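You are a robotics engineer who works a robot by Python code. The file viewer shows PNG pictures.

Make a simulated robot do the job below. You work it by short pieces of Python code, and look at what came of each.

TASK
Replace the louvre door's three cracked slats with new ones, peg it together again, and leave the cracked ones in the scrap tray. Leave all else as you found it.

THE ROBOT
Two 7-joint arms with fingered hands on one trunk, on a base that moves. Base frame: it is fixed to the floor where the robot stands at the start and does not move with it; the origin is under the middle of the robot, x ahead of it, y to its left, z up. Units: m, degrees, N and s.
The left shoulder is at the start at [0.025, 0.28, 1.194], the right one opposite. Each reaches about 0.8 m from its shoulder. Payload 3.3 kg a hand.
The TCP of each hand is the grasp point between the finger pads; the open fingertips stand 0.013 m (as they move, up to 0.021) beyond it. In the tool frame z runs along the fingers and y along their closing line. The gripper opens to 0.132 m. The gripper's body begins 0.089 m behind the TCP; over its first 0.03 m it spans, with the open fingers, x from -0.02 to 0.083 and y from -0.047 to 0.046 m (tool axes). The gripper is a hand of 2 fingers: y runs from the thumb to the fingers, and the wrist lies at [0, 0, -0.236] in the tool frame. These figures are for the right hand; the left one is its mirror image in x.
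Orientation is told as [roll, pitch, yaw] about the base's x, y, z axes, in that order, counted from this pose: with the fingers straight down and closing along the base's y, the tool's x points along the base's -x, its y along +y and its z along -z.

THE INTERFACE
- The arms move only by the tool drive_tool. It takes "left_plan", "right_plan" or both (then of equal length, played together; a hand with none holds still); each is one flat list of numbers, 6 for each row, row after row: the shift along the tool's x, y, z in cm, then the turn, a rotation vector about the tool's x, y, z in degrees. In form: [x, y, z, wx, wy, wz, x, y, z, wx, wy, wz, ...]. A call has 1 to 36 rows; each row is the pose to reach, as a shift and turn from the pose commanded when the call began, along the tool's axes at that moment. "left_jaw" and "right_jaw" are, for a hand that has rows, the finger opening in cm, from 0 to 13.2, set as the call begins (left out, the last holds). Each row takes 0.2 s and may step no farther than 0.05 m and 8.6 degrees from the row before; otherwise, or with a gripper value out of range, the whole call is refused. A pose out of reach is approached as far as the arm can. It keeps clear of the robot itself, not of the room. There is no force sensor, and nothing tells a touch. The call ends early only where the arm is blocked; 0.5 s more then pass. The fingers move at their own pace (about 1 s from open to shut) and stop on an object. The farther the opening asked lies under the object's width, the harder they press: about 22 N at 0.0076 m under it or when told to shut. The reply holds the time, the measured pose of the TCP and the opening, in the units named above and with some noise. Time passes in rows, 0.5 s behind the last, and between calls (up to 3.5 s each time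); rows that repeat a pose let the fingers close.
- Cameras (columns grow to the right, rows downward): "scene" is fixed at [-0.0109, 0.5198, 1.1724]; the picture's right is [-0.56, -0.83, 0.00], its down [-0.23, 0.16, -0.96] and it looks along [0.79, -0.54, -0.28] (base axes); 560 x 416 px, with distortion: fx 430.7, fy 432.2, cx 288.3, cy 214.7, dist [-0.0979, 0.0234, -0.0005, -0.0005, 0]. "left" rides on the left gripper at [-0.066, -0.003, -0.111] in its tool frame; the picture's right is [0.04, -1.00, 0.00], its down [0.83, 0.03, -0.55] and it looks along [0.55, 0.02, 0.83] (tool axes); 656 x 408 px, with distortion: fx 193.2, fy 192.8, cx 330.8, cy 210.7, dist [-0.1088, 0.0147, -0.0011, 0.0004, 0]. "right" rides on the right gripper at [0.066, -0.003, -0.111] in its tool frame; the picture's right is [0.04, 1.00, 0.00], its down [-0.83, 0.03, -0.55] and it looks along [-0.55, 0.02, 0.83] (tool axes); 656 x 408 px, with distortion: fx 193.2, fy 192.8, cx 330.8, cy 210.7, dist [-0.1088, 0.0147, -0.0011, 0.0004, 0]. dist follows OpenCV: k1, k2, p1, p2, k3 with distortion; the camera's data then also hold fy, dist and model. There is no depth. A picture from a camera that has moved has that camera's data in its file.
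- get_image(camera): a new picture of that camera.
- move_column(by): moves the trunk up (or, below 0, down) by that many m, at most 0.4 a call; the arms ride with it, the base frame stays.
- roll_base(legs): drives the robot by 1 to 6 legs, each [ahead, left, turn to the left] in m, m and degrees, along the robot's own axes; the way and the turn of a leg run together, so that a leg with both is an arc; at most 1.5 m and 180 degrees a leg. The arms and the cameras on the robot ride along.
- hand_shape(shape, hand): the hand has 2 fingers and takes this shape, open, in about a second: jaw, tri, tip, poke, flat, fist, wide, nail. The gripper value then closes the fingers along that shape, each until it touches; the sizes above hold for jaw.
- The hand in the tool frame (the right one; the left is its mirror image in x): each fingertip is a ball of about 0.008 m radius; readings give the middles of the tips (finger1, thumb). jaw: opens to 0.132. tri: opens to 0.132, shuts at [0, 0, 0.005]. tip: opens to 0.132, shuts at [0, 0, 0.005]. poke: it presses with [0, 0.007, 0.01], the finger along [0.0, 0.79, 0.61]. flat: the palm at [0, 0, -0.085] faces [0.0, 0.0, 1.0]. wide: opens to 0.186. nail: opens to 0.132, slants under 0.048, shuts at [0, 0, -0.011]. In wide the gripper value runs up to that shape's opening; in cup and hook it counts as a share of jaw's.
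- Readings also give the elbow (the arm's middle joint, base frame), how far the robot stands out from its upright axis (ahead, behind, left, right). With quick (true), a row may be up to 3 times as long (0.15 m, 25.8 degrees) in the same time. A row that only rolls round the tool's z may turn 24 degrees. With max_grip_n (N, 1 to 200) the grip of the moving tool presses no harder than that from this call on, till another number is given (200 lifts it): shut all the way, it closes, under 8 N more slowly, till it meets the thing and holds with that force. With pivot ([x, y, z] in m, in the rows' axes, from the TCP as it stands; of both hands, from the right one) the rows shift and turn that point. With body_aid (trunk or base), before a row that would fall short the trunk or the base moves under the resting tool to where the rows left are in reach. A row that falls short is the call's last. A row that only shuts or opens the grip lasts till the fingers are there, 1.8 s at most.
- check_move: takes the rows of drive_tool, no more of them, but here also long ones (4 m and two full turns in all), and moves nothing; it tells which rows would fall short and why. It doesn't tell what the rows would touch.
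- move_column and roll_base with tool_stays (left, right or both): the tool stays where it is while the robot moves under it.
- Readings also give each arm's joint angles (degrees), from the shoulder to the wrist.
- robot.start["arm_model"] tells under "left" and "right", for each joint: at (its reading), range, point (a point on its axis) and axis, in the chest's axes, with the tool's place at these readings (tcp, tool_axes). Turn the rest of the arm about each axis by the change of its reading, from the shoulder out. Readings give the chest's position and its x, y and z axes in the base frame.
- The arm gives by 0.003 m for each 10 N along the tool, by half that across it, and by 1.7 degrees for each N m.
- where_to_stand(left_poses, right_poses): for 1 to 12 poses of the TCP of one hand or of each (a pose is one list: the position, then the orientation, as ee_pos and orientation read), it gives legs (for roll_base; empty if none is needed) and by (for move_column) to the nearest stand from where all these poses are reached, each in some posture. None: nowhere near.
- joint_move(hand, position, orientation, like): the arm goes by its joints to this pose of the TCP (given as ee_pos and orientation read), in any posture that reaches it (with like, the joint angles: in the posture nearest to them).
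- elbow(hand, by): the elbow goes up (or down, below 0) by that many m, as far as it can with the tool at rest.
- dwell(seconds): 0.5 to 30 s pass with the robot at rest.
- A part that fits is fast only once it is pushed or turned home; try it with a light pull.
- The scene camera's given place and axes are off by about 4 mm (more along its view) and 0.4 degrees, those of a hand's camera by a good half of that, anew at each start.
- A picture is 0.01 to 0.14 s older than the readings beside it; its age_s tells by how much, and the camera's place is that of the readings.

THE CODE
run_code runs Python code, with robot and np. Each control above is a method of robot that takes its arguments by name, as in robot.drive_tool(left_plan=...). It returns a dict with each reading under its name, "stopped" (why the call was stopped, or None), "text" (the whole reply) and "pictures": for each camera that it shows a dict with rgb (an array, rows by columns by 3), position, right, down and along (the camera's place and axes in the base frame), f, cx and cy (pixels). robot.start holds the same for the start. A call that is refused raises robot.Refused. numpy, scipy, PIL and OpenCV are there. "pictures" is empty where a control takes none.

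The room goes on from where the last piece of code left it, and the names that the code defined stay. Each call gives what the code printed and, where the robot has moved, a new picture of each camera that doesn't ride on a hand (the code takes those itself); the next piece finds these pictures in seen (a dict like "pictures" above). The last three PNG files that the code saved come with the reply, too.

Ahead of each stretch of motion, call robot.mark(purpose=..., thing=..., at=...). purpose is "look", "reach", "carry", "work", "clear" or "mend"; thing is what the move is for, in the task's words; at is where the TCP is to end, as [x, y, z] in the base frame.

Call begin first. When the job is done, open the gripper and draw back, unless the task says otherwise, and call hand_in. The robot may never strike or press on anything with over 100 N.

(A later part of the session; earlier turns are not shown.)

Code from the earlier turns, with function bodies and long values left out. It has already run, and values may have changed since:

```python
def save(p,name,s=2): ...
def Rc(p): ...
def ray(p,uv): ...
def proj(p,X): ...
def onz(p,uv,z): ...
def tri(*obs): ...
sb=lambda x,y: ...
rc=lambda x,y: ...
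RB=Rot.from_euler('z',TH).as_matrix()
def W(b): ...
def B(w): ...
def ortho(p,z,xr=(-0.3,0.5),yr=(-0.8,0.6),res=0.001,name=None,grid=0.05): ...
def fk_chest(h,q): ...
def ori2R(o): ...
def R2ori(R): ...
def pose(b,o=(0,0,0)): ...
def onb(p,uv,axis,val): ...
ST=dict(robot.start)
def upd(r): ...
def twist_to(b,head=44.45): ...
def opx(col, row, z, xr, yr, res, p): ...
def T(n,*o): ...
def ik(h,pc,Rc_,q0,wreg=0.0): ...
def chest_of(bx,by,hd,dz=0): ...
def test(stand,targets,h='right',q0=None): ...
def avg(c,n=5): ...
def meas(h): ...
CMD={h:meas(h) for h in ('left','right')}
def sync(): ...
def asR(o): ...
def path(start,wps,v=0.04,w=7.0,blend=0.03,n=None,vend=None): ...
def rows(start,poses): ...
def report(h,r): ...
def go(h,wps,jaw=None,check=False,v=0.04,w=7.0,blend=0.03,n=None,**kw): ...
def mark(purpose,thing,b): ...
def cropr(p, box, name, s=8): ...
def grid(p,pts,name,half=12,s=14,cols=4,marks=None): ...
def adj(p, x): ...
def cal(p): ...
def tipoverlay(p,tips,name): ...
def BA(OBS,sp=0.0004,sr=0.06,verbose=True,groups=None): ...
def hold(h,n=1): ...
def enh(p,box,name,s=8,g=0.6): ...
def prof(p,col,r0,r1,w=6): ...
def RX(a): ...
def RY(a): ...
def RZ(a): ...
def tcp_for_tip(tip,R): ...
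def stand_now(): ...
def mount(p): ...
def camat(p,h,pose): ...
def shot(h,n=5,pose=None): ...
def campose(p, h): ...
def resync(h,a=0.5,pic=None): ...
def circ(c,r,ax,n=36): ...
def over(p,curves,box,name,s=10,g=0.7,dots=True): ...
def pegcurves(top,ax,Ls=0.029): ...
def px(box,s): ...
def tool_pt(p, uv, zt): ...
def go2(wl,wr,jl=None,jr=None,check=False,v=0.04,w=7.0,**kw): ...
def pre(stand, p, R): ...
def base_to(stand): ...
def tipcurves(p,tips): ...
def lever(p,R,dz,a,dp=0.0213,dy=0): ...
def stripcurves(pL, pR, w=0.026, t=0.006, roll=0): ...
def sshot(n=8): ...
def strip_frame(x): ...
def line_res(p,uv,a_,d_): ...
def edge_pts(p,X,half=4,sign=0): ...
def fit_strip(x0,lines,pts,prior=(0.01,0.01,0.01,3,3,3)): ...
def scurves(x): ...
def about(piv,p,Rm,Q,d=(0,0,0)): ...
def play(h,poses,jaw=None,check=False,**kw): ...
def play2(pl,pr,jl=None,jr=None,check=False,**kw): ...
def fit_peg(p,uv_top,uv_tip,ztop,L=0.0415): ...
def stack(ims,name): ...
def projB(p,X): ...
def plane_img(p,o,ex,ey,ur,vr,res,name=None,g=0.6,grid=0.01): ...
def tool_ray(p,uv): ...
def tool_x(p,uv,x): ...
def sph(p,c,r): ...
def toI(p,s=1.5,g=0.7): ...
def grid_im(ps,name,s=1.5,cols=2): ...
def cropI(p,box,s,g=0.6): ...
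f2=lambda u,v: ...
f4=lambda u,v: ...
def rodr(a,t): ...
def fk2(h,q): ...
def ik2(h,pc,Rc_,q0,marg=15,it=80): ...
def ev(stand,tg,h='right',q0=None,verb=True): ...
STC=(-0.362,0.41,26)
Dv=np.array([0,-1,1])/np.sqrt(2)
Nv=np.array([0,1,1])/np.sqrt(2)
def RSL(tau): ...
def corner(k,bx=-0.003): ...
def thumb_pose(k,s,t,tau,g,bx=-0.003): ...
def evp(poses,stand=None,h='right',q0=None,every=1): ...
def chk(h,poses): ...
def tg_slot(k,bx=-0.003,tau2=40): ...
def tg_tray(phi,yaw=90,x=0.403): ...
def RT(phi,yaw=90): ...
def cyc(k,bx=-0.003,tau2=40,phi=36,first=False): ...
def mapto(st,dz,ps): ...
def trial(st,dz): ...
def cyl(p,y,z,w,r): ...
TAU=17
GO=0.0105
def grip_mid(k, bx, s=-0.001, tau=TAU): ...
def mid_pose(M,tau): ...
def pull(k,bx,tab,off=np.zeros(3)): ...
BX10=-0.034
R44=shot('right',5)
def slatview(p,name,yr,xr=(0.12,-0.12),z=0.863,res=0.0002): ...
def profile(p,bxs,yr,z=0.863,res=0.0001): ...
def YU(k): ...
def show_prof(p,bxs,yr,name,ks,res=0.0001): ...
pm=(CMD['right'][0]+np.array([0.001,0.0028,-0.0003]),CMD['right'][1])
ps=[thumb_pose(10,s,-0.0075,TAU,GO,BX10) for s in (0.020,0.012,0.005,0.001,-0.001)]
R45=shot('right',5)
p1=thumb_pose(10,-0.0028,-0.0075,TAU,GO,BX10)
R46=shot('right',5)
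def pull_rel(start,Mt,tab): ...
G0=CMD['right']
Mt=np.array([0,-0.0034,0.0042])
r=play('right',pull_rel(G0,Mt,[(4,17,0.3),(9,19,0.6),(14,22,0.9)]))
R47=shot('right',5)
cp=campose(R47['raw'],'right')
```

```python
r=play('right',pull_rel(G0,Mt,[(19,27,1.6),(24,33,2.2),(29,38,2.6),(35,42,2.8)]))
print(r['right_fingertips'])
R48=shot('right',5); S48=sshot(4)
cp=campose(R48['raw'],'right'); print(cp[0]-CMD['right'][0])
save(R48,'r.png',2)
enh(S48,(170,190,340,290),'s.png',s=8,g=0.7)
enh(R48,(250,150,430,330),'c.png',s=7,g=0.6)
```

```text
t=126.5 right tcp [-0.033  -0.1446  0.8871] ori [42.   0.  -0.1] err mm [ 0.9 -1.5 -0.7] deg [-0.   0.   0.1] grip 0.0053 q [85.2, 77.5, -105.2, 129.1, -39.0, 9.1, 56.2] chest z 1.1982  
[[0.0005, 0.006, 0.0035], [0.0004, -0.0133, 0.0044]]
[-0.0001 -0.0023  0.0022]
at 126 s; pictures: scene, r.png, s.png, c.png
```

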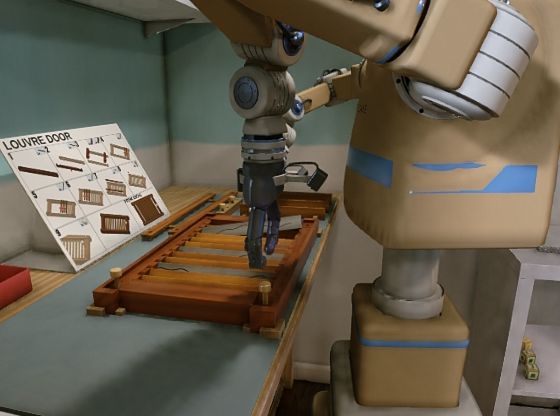

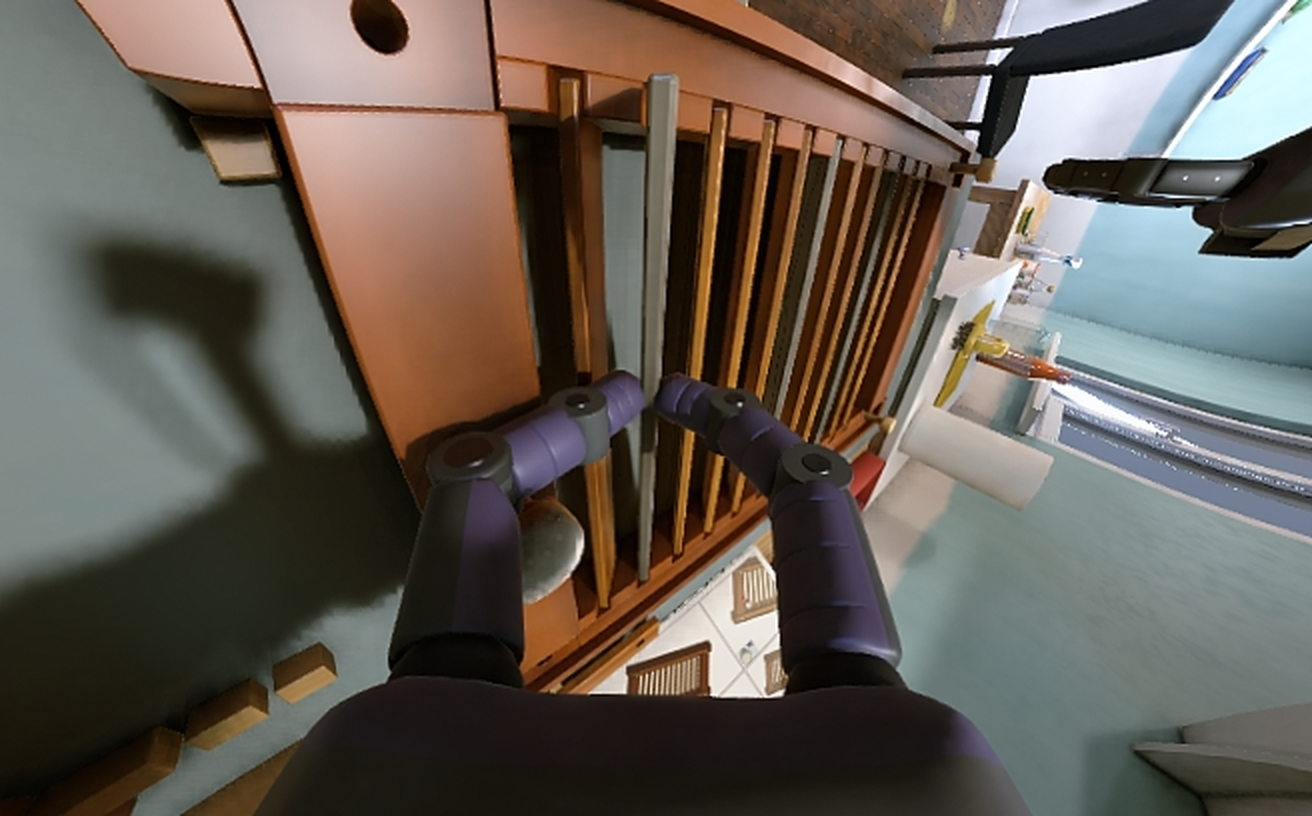

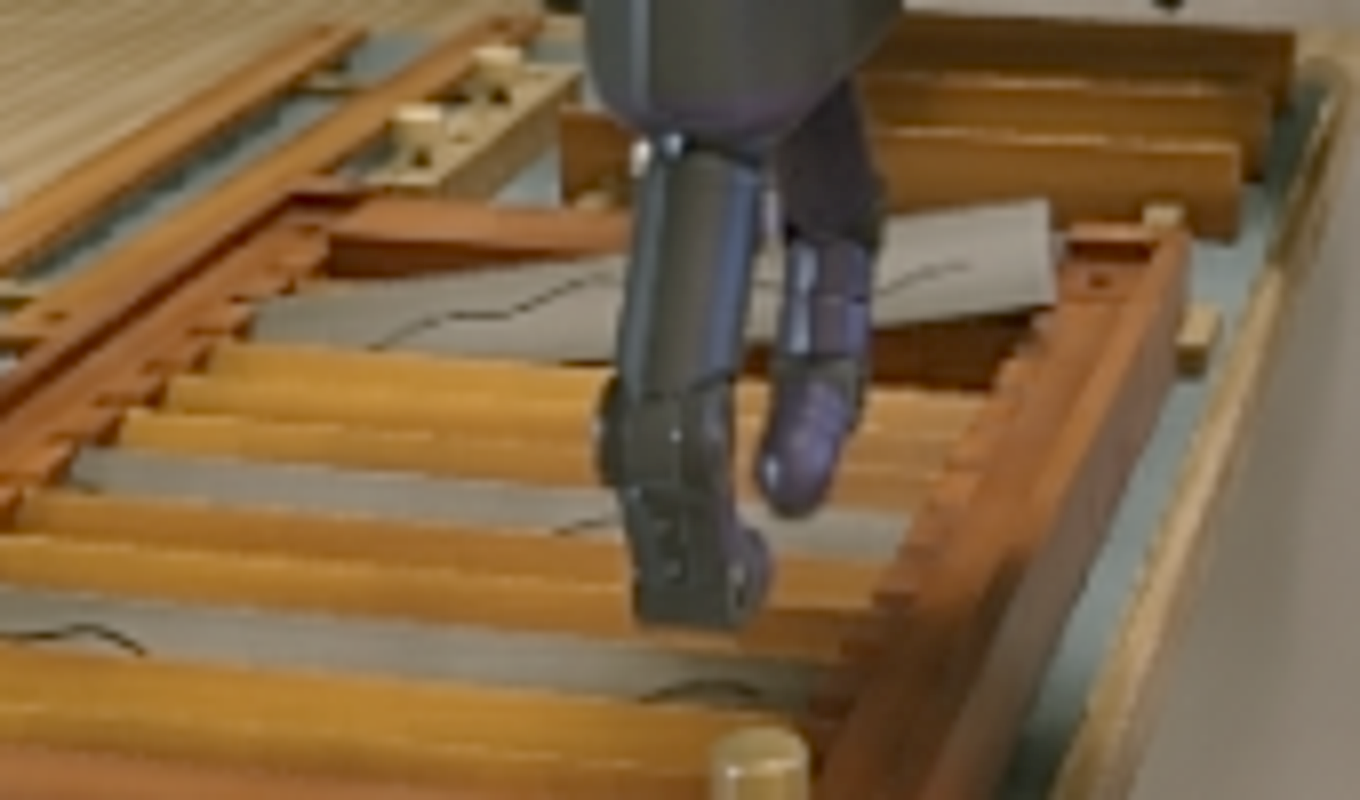

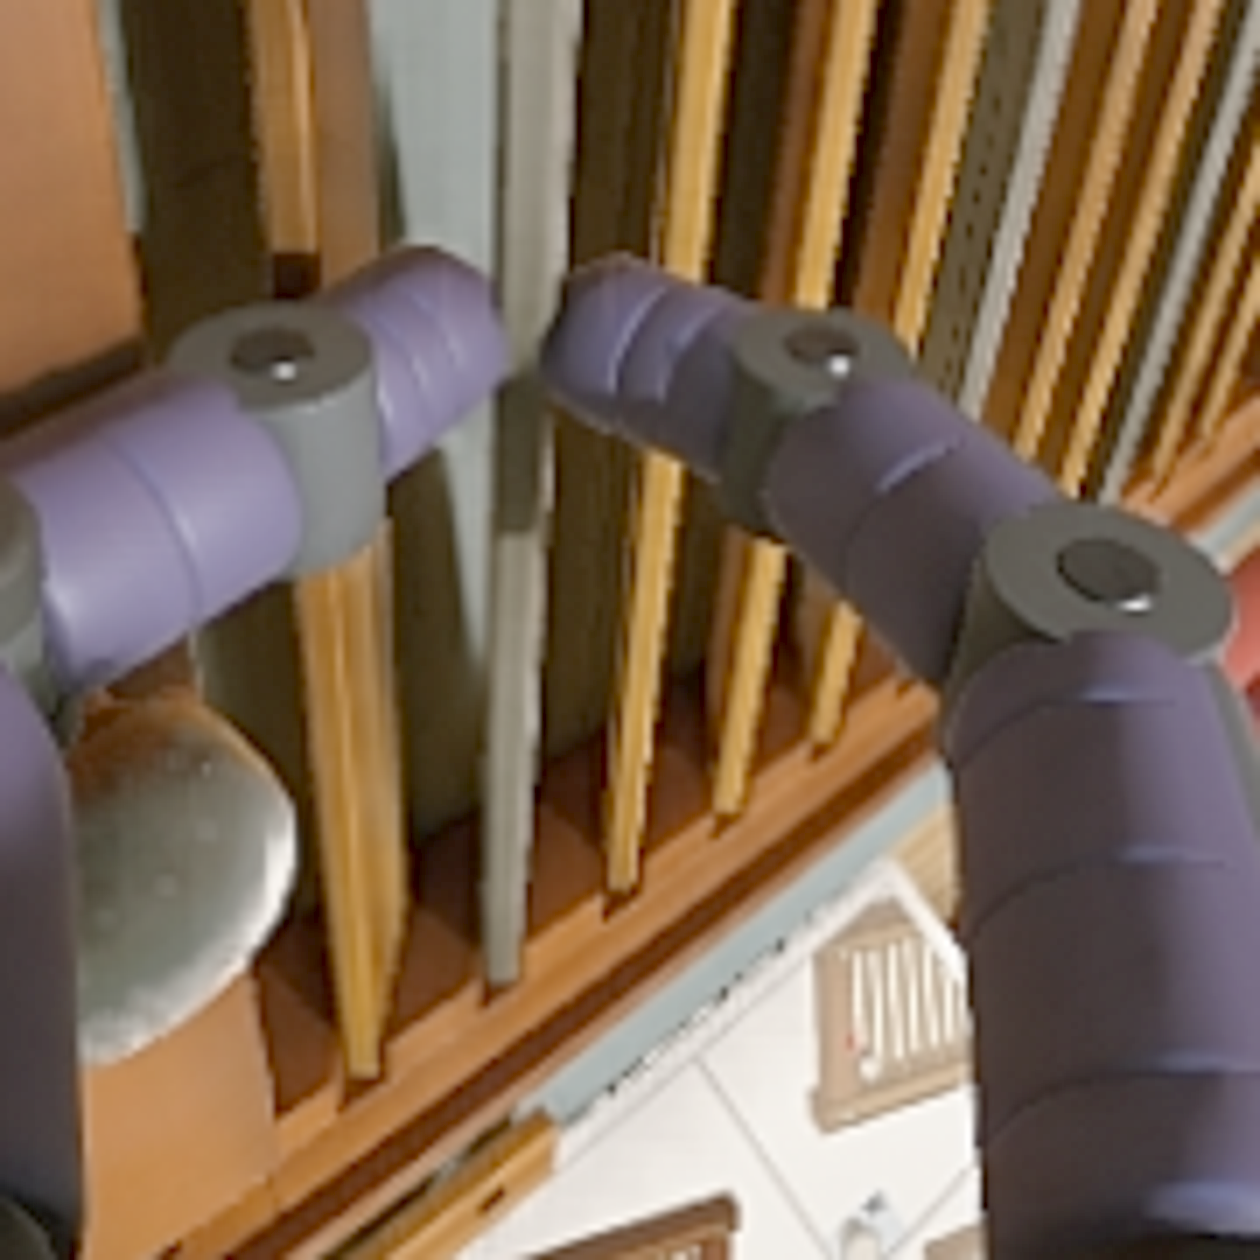

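```python
def pitch_pose(base,Mt,deg,d=np.zeros(3)):
    p,R=base; M=p+R@Mt; Rn=R@RY(deg); return M+d-Rn@Mt,Rn
G1=CMD['right']
ps=[G1,G1,pitch_pose(G1,Mt,-3,0.002*Dv),pitch_pose(G1,Mt,-6,0.004*Dv),pitch_pose(G1,Mt,-9,0.006*Dv)]
print(chk('right',ps))
r=play('right',ps,max_grip_n=20)
print(r['right_fingertips'])
R49=shot('right',5); S49=sshot(4)
save(R49,'r.png',2)
enh(S49,(170,190,340,290),'s.png',s=8,g=0.7)
```

```text
every row is in reach
t=127.8 right tcp [-0.0347 -0.1495  0.8933] ori [42.5 -6.5 -5.9] err mm [-0.1 -2.1  1.3] deg [0.2 0.2 0.3] grip 0.0056 q [82.6, 83.5, -105.8, 136.8, -33.1, -1.9, 54.7] chest z 1.1982  
[[0.0005, 0.006, 0.0035], [0.0, -0.0113, 0.0025]]
at 128 s; pictures: scene, r.png, s.png
```

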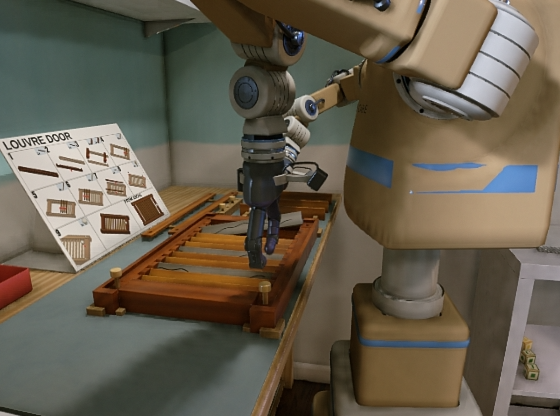

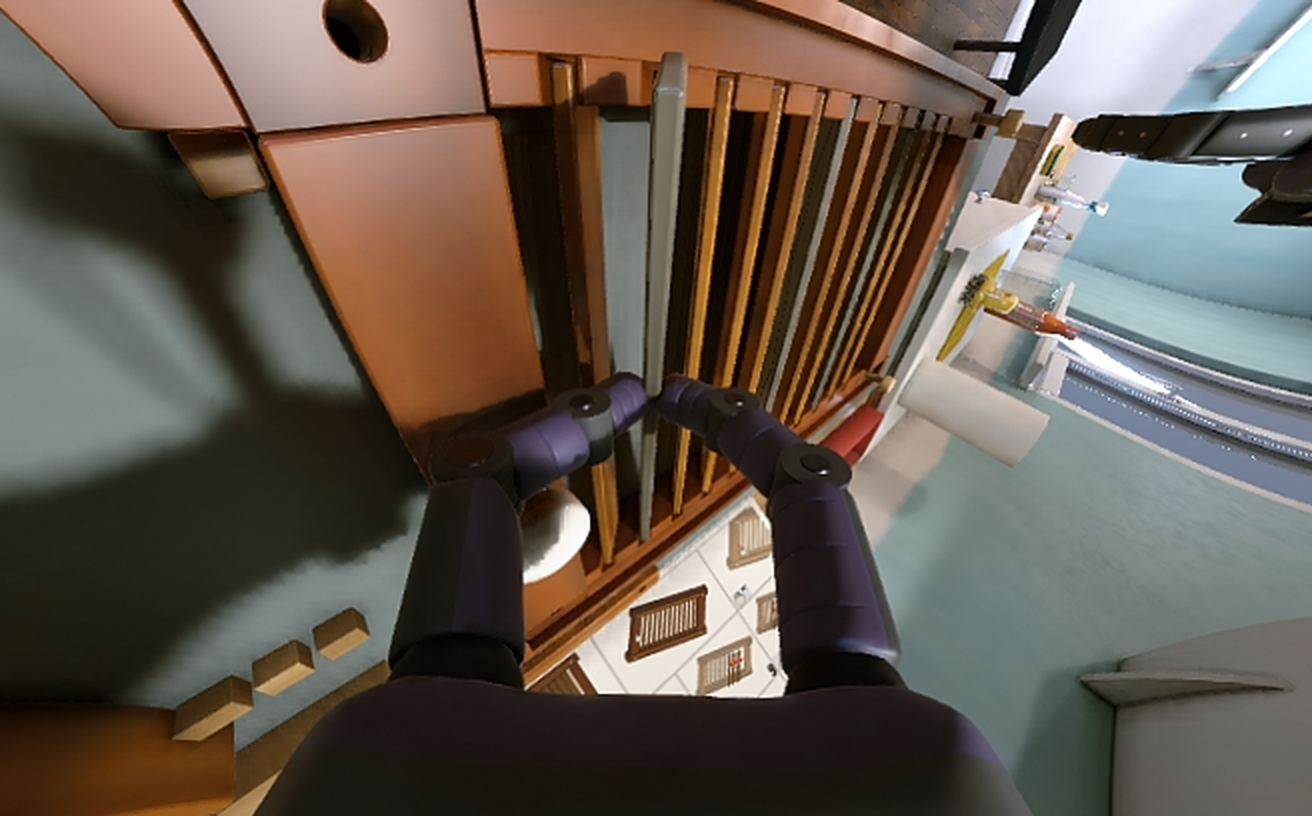

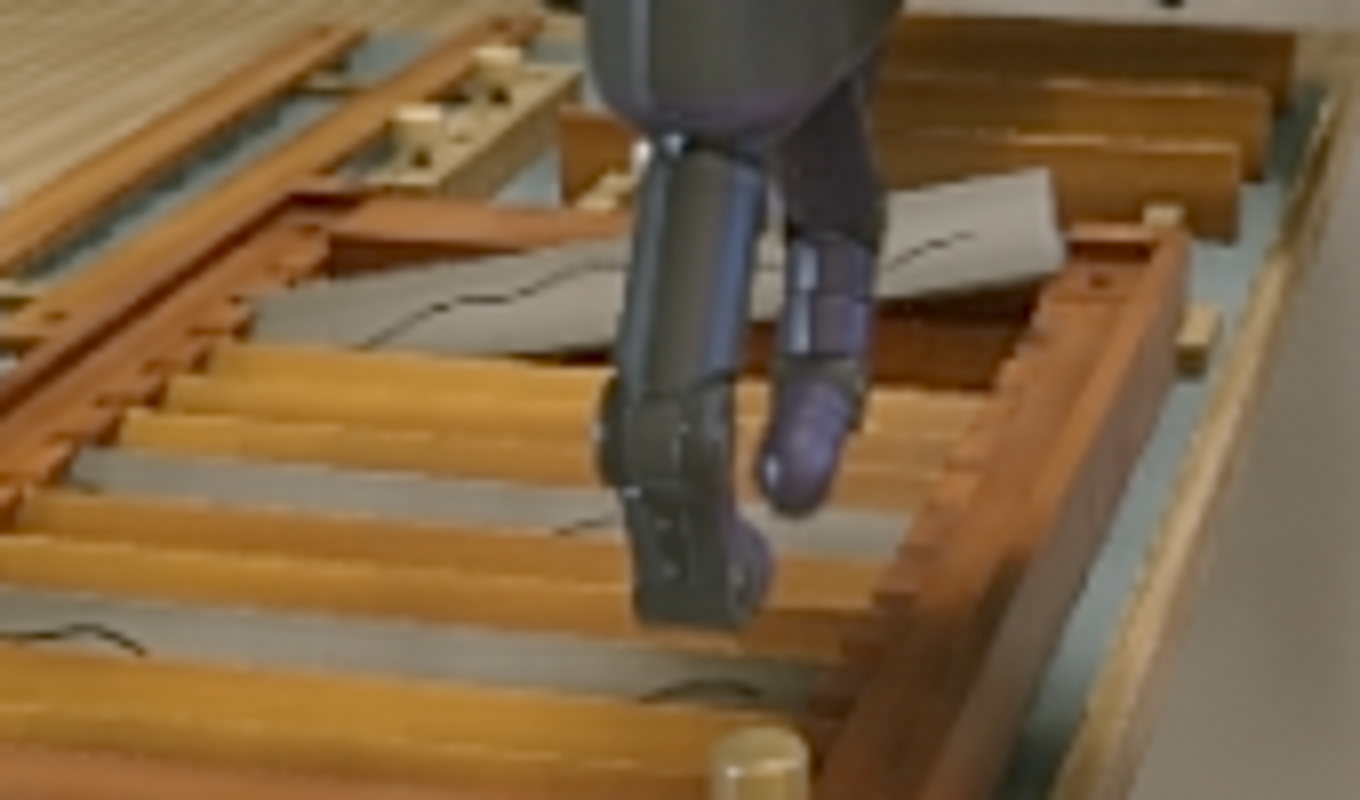

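```python
G2=CMD['right']; Lv=np.array([-1,0,0])*np.cos(np.radians(15))+Dv*np.sin(np.radians(15))
ps=[pitch_pose(G2,Mt,0,0.007*Lv),pitch_pose(G2,Mt,0,0.014*Lv),pitch_pose(G2,Mt,0,0.014*Lv+0.007*Dv+0.002*Nv),pitch_pose(G2,Mt,0,0.014*Lv+0.014*Dv+0.004*Nv)]
print(chk('right',ps))
r=play('right',ps)
print(r['right_fingertips'])
R50=shot('right',5); S50=sshot(4)
save(R50,'r.png',2)
enh(S50,(170,190,340,290),'s.png',s=8,g=0.7)
```

```text
every row is in reach
t=129.1 right tcp [-0.0485 -0.1584  0.907 ] ori [42.3 -6.6 -5.9] err mm [-0.3 -1.3 -0.3] deg [-0.   0.1  0.3] grip 0.0057 q [84.0, 88.6, -103.8, 140.7, -36.3, -0.1, 55.5] chest z 1.1982  
[[0.0005, 0.006, 0.0035], [0.0, -0.0113, 0.0025]]
at 129 s; pictures: scene, r.png, s.png
```

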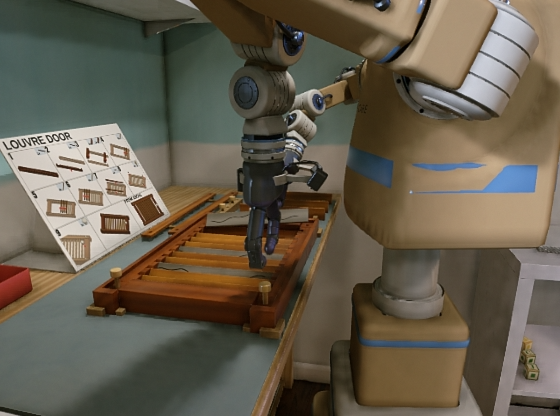

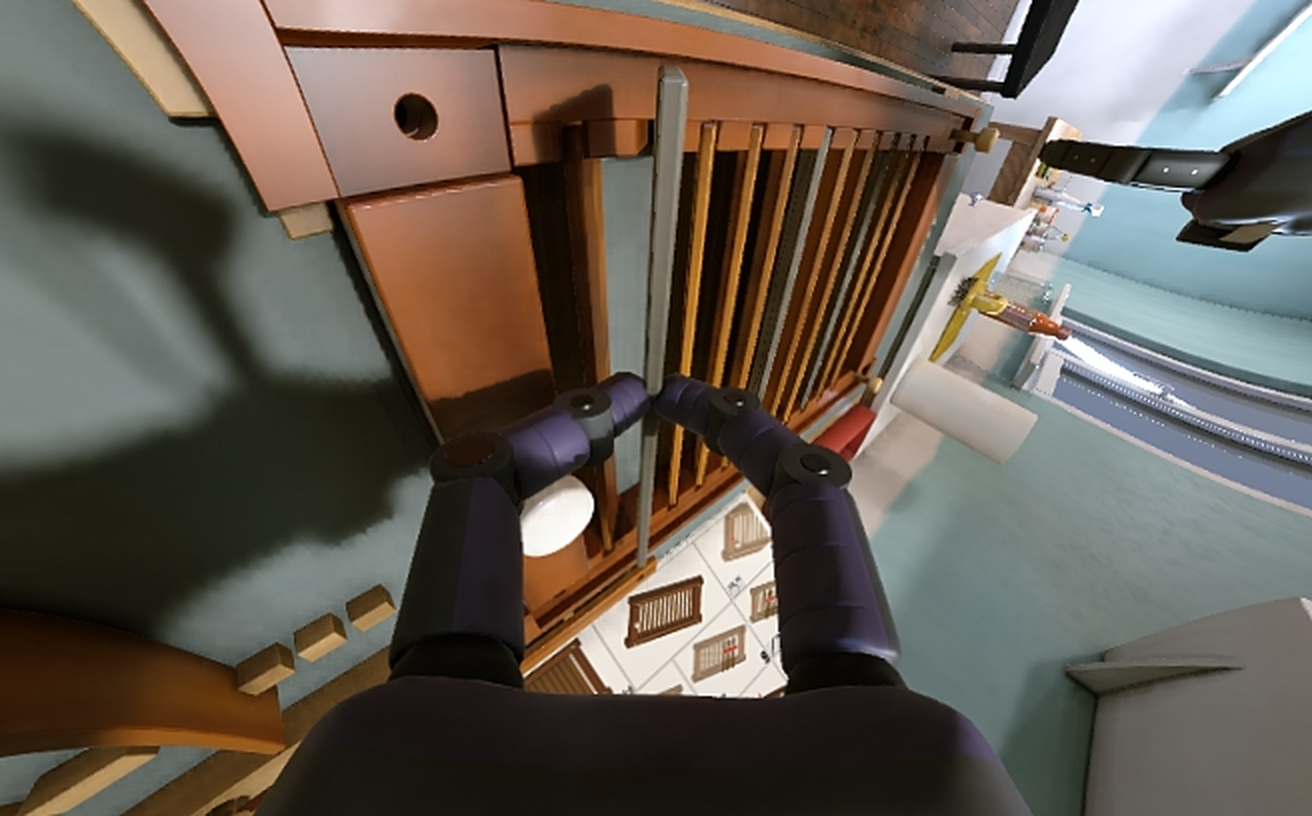

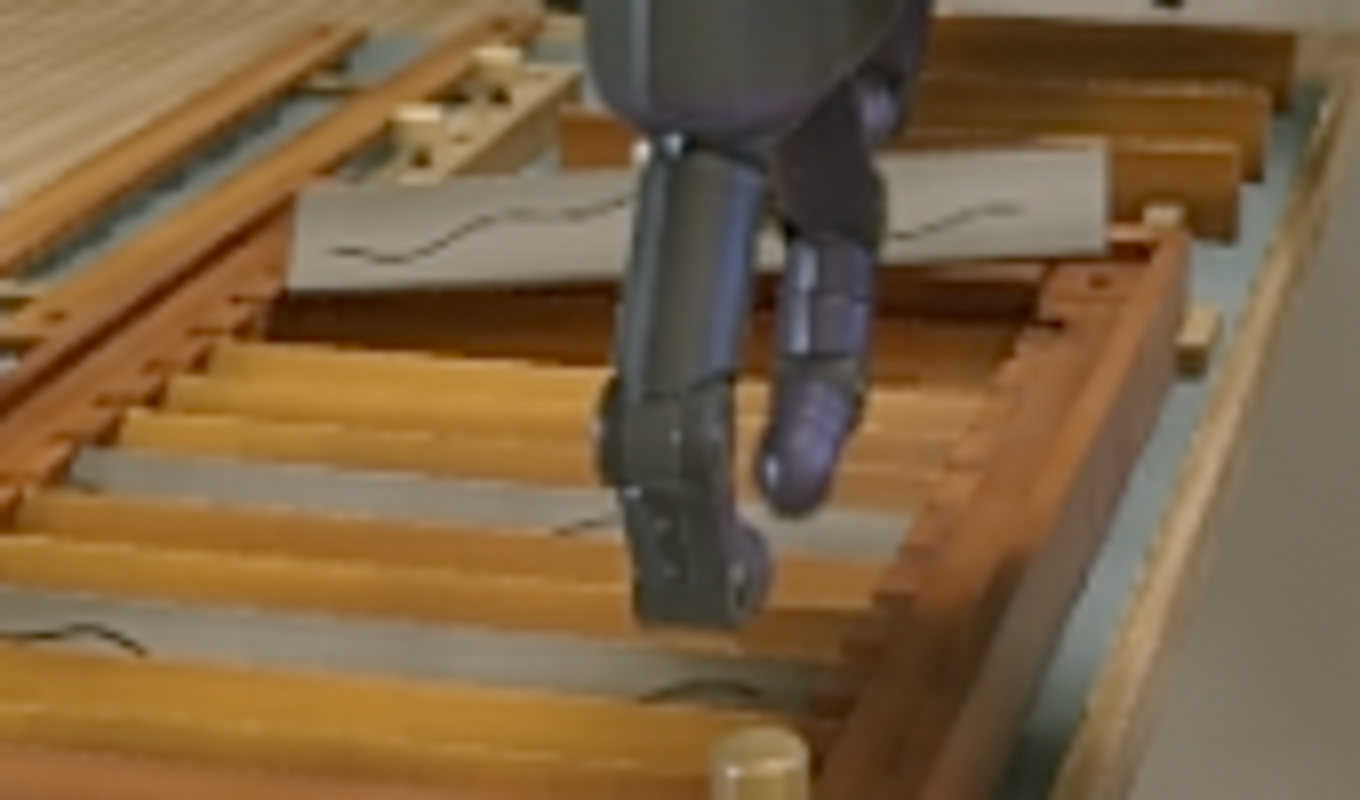

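```python
fs=px((170,190,340,290),8)
def on_tool_plane(p,uv,pose,y=0.0):
    c=B(np.array(p['position'])); d=RB.T@np.array(ray(p,uv)).ravel(); pos,R=pose
    c=R.T@(c-pos); d=R.T@d; return c+d*(y-c[1])/d[1]
act=(CMD['right'][0]+np.array([0,-0.0015,0.0005]),CMD['right'][1])
for n,uv in (('far top',(300,193)),('far bot',(288,290)),('near top',(1108,143)),('near bot',(1108,253))):
    t=on_tool_plane(S50,fs(*uv),act,0.0); print(n,np.round(t,4),np.round(act[0]+act[1]@t,4))
for n,uv in (('near top',(675,82)),('near bot',(672,66)),('far top',(642,563))):
    print(n,np.round(on_tool_plane(R50,np.array(uv)/2,CMD['right'],-0.0025),4))
enh(R50,(310,20,360,80),'a.png',s=12)
```

```text
Traceback (most recent call last):
  File "code117", line 8, in <module>
    t=on_tool_plane(S50,fs(*uv),act,0.0); print(n,np.round(t,4),np.round(act[0]+act[1]@t,4))
  File "code117", line 4, in on_tool_plane
    c=B(np.array(p['position'])); d=RB.T@np.array(ray(p,uv)).ravel(); pos,R=pose
                                    ~~~~^~~~~~~~~~~~~~~~~~~~~~~~~~~~
ValueError: matmul: Input operand 1 has a mismatch in its core dimension 0, with gufunc signature (n?,k),(k,m?)->(n?,m?) (size 6 is different from 3)
at 129 s; pictures: none, as the robot has not moved
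```

```python
def on_tool_plane(p,uv,pose,y=0.0):
    c=B(np.array(p['position'])); d=RB.T@np.array(ray(p,uv)[1]).ravel(); pos,R=pose
    c=R.T@(c-pos); d=R.T@d; return c+d*(y-c[1])/d[1]
for n,uv in (('far top',(300,193)),('far bot',(288,290)),('near top',(1108,143)),('near bot',(1108,253))):
    t=on_tool_plane(S50,fs(*uv),act,0.0); print(n,np.round(t,4),np.round(act[0]+act[1]@t,4))
T('near top',(S50,fs(1108,143)),(R50,np.array([686,82])/2))
T('near bot',(S50,fs(1108,253)),(R50,np.array([678,66])/2))
T('far top',(S50,fs(300,193)),(R50,np.array([647,563])/2))
enh(R50,(310,20,360,80),'a.png',s=12)
```

```text
far top [-0.1449 -0.      0.0449] [ 0.102  -0.1445  0.8917]
far bot [-0.1366  0.      0.0751] [ 0.0987 -0.1237  0.8686]
near top [ 0.0842  0.     -0.023 ] [-0.1349 -0.1646  0.9149]
near bot [0.0935 0.     0.0102] [-0.1389 -0.1417  0.8894]
near top [-0.134  -0.1614  0.9158] [[-0.6, -0.1], [-0.3, -4.3]]
near bot [-0.138  -0.1393  0.8902] [[-0.5, -0.0], [-0.2, -2.9]]
far top [ 0.1029 -0.1467  0.8913] [[-0.0, -0.1], [-0.1, -0.2]]
at 129 s; pictures: a.png
```

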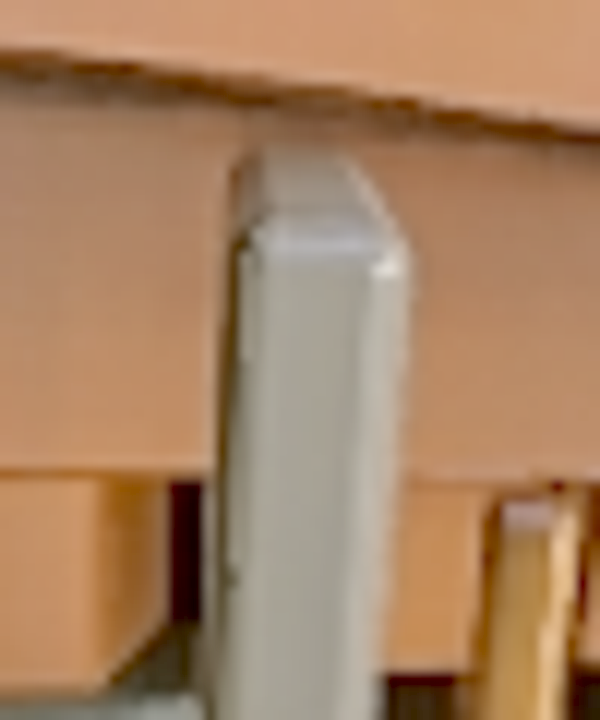

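```python
L50=shot('left',8)
uv=projB(L50,act[0])[0]; print(uv)
b_=(int(uv[0])-45,int(uv[1])-70,int(uv[0])+65,int(uv[1])+60)
enh(L50,b_,'a.png',s=9,g=0.6)
enh(R50,(295,170,365,230),'b.png',s=16,g=0.5)
```

```text
[ 62.4585 251.5855]
at 129 s; pictures: a.png, b.png
```

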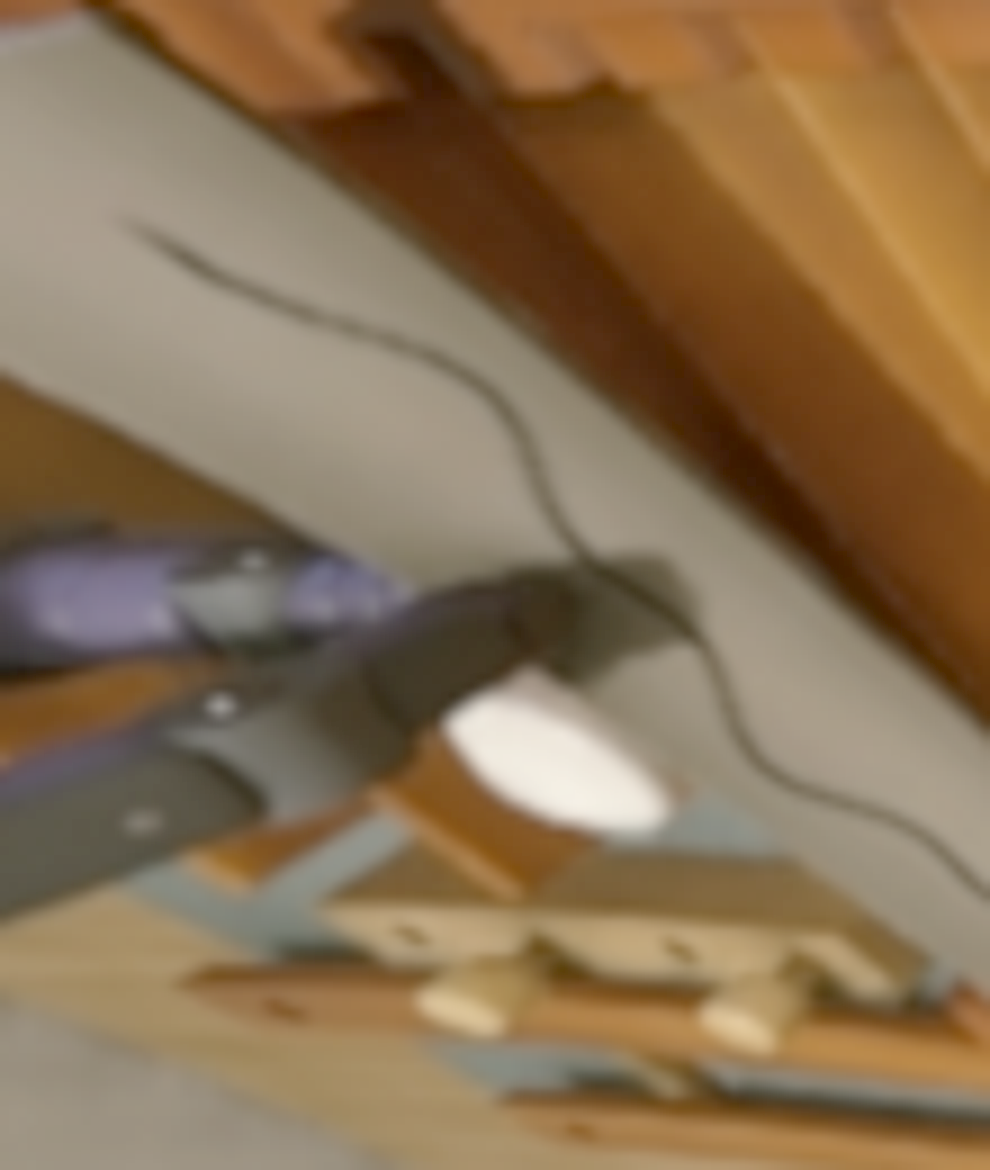

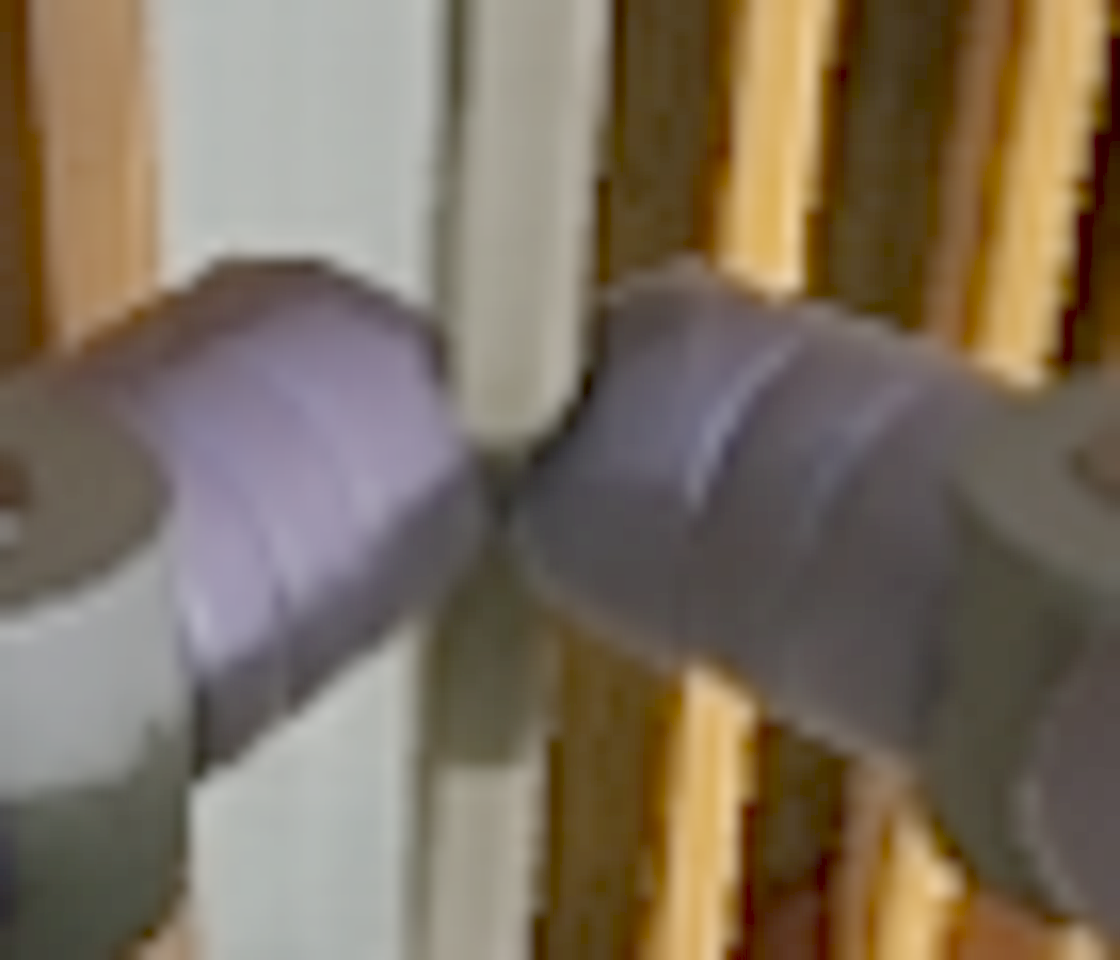

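```python
def seg(a,b,n=60): return np.linspace(a,b,n)
P_=lambda t: act[0]+act[1]@np.array(t)
cs=[seg(P_((0.0842,0,-0.023)),P_((-0.1449,0,0.0449)),90),seg(P_((0.0935,0,0.0085)),P_((-0.1366,0,0.0755)),90),sph(L50,P_((0,0.006,0.0035)),0.008),sph(L50,P_((0,-0.0113,0.003)),0.0085),
    circ(P_((0.0078,0.0215,-0.011)),0.0076,act[1][:,0]),circ(P_((0.0084,-0.0226,-0.0155)),0.0085,act[1][:,0])]
over(L50,cs,b_,'a.png',s=9,g=0.6)
```

```text
at 129 s; pictures: a.png
```

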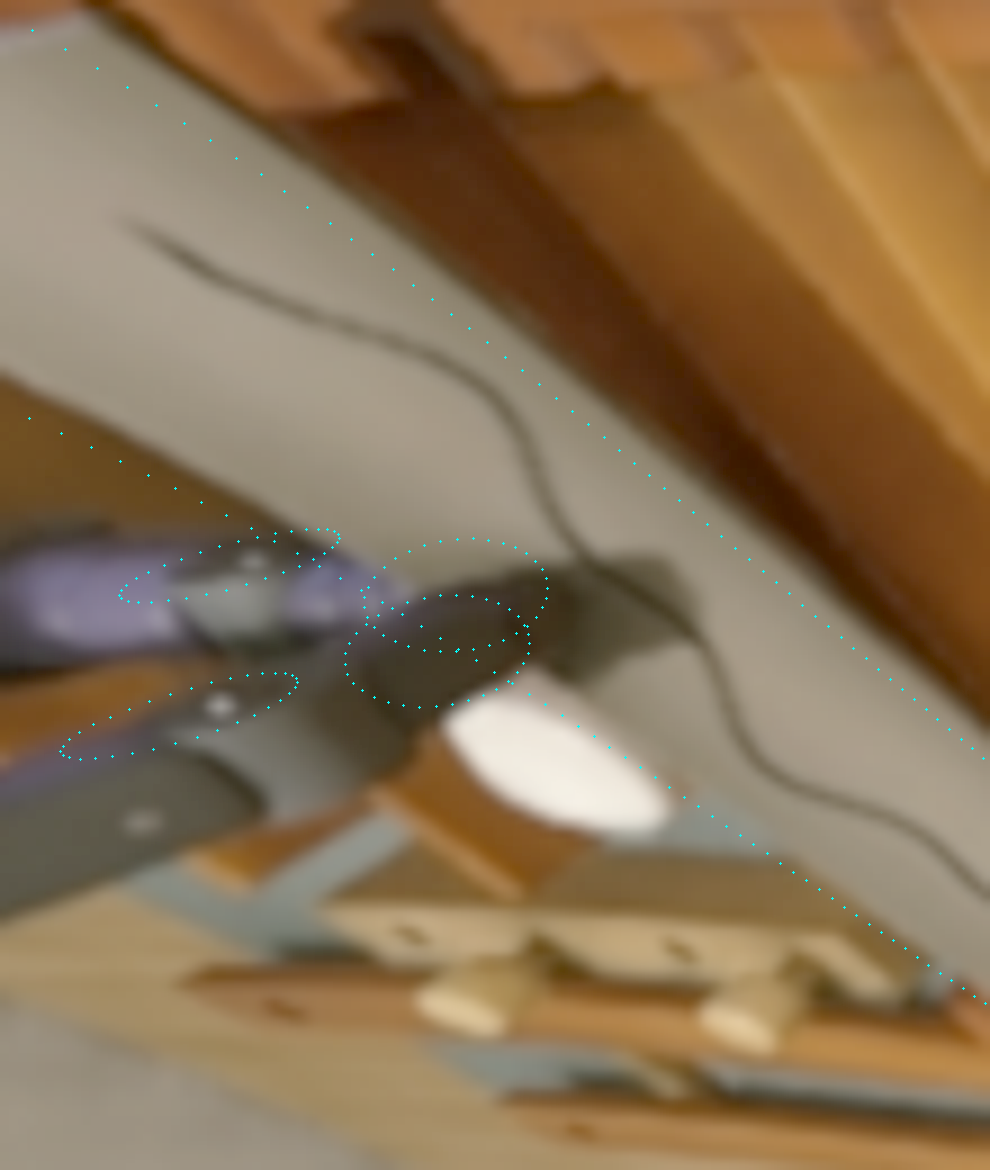

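```python
stack([cropI(p,(290,175,370,220),14,0.5) for p in (R48,R49,R50)],'a.png')
def slat_pts(pose):
    p,R=pose; return np.array([p+R@np.array(t) for t in ((0.0842,0,-0.021),(0.0935,0,0.010),(-0.1449,0,0.047),(-0.1366,0,0.078))])
print(slat_pts(act))
```

```text
[[-0.1346 -0.1633  0.9134]
 [-0.1389 -0.1418  0.8896]
 [ 0.1024 -0.1431  0.8901]
 [ 0.0991 -0.1218  0.8664]]
at 129 s; pictures: a.png
```

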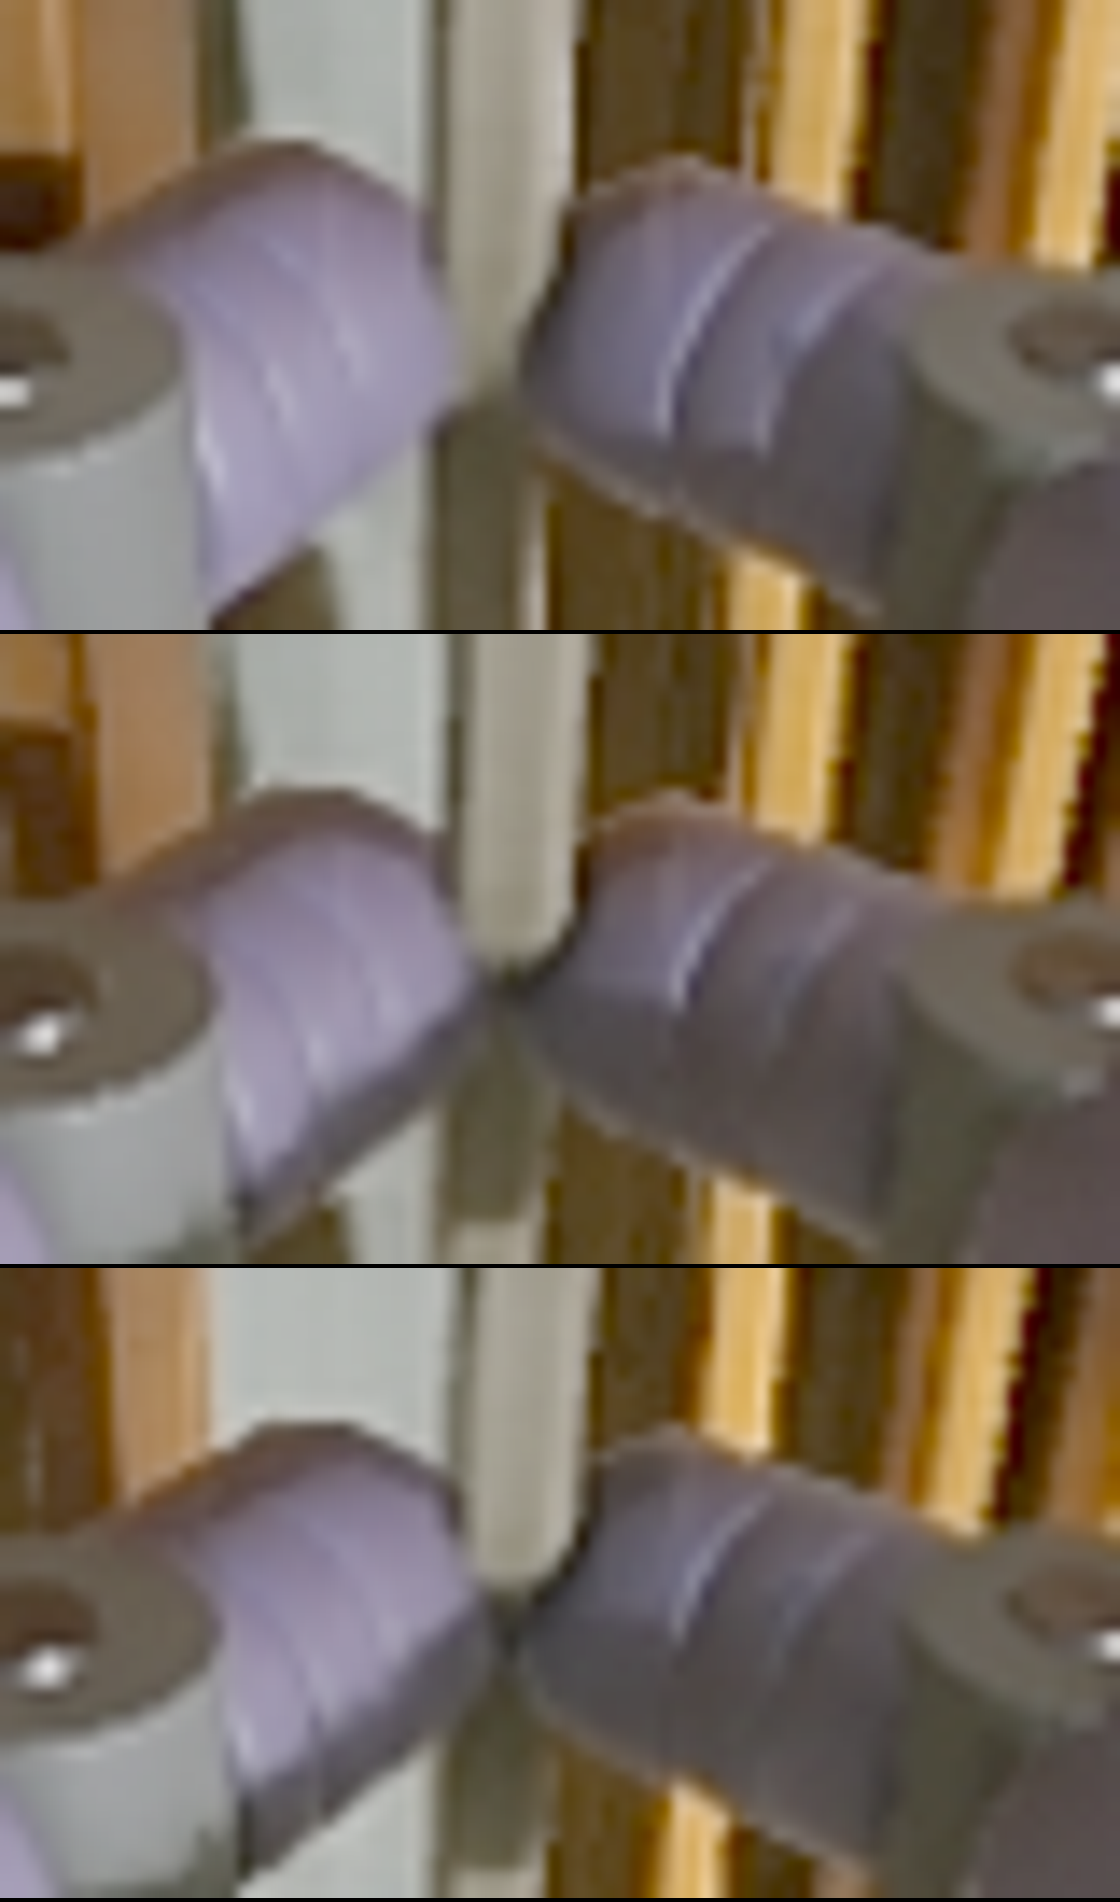

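```python
DZ=0.05
RT10=RT(36)@RY(-16.5)
preT=pre(STC,np.array([0.20,0.27,0.955]),RT10); print(preT[0],R2ori(preT[1]))
start=(CMD['right'][0]+np.array([0,0,DZ]),CMD['right'][1])
pp=path(start,[preT],v=0.04,w=7.5); print(len(pp))
for q_ in pp: 
    s=slat_pts(q_); print(np.round(q_[0],3),'zmin %.3f xmax %.3f ymax %.3f'%(s[:,2].min(),s[:,0].max(),s[:,1].max()))
tr=[(np.array([0.37,0.279,0.92]),RT10),(np.array([0.40,0.279,0.858]),RT10)]
print(slat_pts(tr[1]))
print(chk('right',[(p-np.array([0,0,DZ]),R) for p,R in pp]+mapto(STC,DZ,tr)))
```

```text
[ 0.1407 -0.2626  0.955 ] [-37.1529 -13.2837  82.0268]
16
[-0.042 -0.161  0.957] zmin 0.919 xmax 0.109 ymax -0.120
[-0.03  -0.167  0.957] zmin 0.925 xmax 0.120 ymax -0.119
[-0.017 -0.175  0.957] zmin 0.923 xmax 0.130 ymax -0.118
[-0.004 -0.182  0.957] zmin 0.918 xmax 0.140 ymax -0.117
[ 0.01  -0.189  0.957] zmin 0.913 xmax 0.148 ymax -0.116
[ 0.023 -0.197  0.956] zmin 0.910 xmax 0.156 ymax -0.114
[ 0.036 -0.204  0.956] zmin 0.907 xmax 0.164 ymax -0.113
[ 0.049 -0.211  0.956] zmin 0.906 xmax 0.171 ymax -0.112
[ 0.062 -0.219  0.956] zmin 0.906 xmax 0.177 ymax -0.112
[ 0.075 -0.226  0.956] zmin 0.907 xmax 0.183 ymax -0.112
[ 0.088 -0.233  0.956] zmin 0.908 xmax 0.188 ymax -0.112
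[ 0.101 -0.241  0.955] zmin 0.911 xmax 0.193 ymax -0.112
[ 0.114 -0.248  0.955] zmin 0.915 xmax 0.198 ymax -0.113
[ 0.128 -0.255  0.955] zmin 0.920 xmax 0.203 ymax -0.115
[ 0.137 -0.26   0.955] zmin 0.924 xmax 0.206 ymax -0.117
[ 0.141 -0.263  0.955] zmin 0.926 xmax 0.208 ymax -0.118
[[0.4022 0.1923 0.8549]
 [0.4212 0.1922 0.8288]
 [0.4023 0.4313 0.8548]
 [0.4212 0.4321 0.8289]]
every row is in reach
at 129 s; pictures: scene
```

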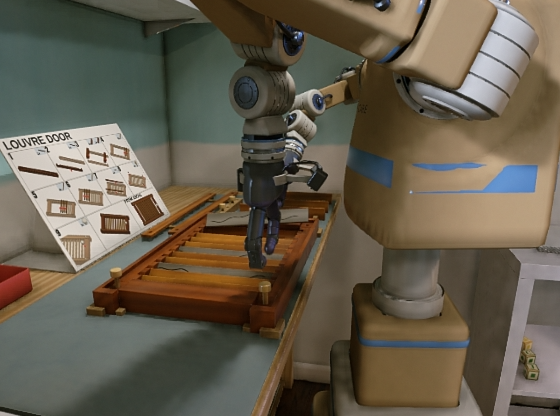

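```python
mark('carry','cracked slat 10 to the scrap tray',(0.40,0.279,0.858))
z0=ST['chest position'][2]
r=robot.move_column(by=DZ); upd(r)
print(r['stopped'],z0,ST['chest position'],meas('right')[0],meas('left')[0],r['right_fingertips'])
CMD['right']=(CMD['right'][0]+np.array([0,-0.0015,DZ+0.0005]),CMD['right'][1]); CMD['left']=(CMD['left'][0]+np.array([0,0,DZ]),CMD['left'][1])
if r['stopped'] is None and abs(meas('right')[0][2]-CMD['right'][0][2])<0.006:
    r=play('right',path(CMD['right'],[preT],v=0.04,w=7.5))
    print(r['right_fingertips'])
R51=shot('right',3); save(R51,'r.png',2)
```

```text
None 1.1982 [0.453, -0.0502, 1.2468] [-0.0466 -0.1587  0.9579] [-0.1275  0.2009  0.9784] [[0.0005, 0.006, 0.0035], [0.0, -0.0113, 0.0025]]
t=133.9 right tcp [ 0.1413 -0.2627  0.9546] ori [-36.9 -13.2  82.2] err mm [ 0.6 -0.1 -0.4] deg [-0.   0.3  0.3] grip 0.0054 q [70.8, 70.9, -77.3, 125.2, -59.4, -37.9, -28.4] chest z 1.2468  
[[0.0005, 0.006, 0.0035], [0.0, -0.0104, 0.0033]]
at 134 s; pictures: scene, r.png
```

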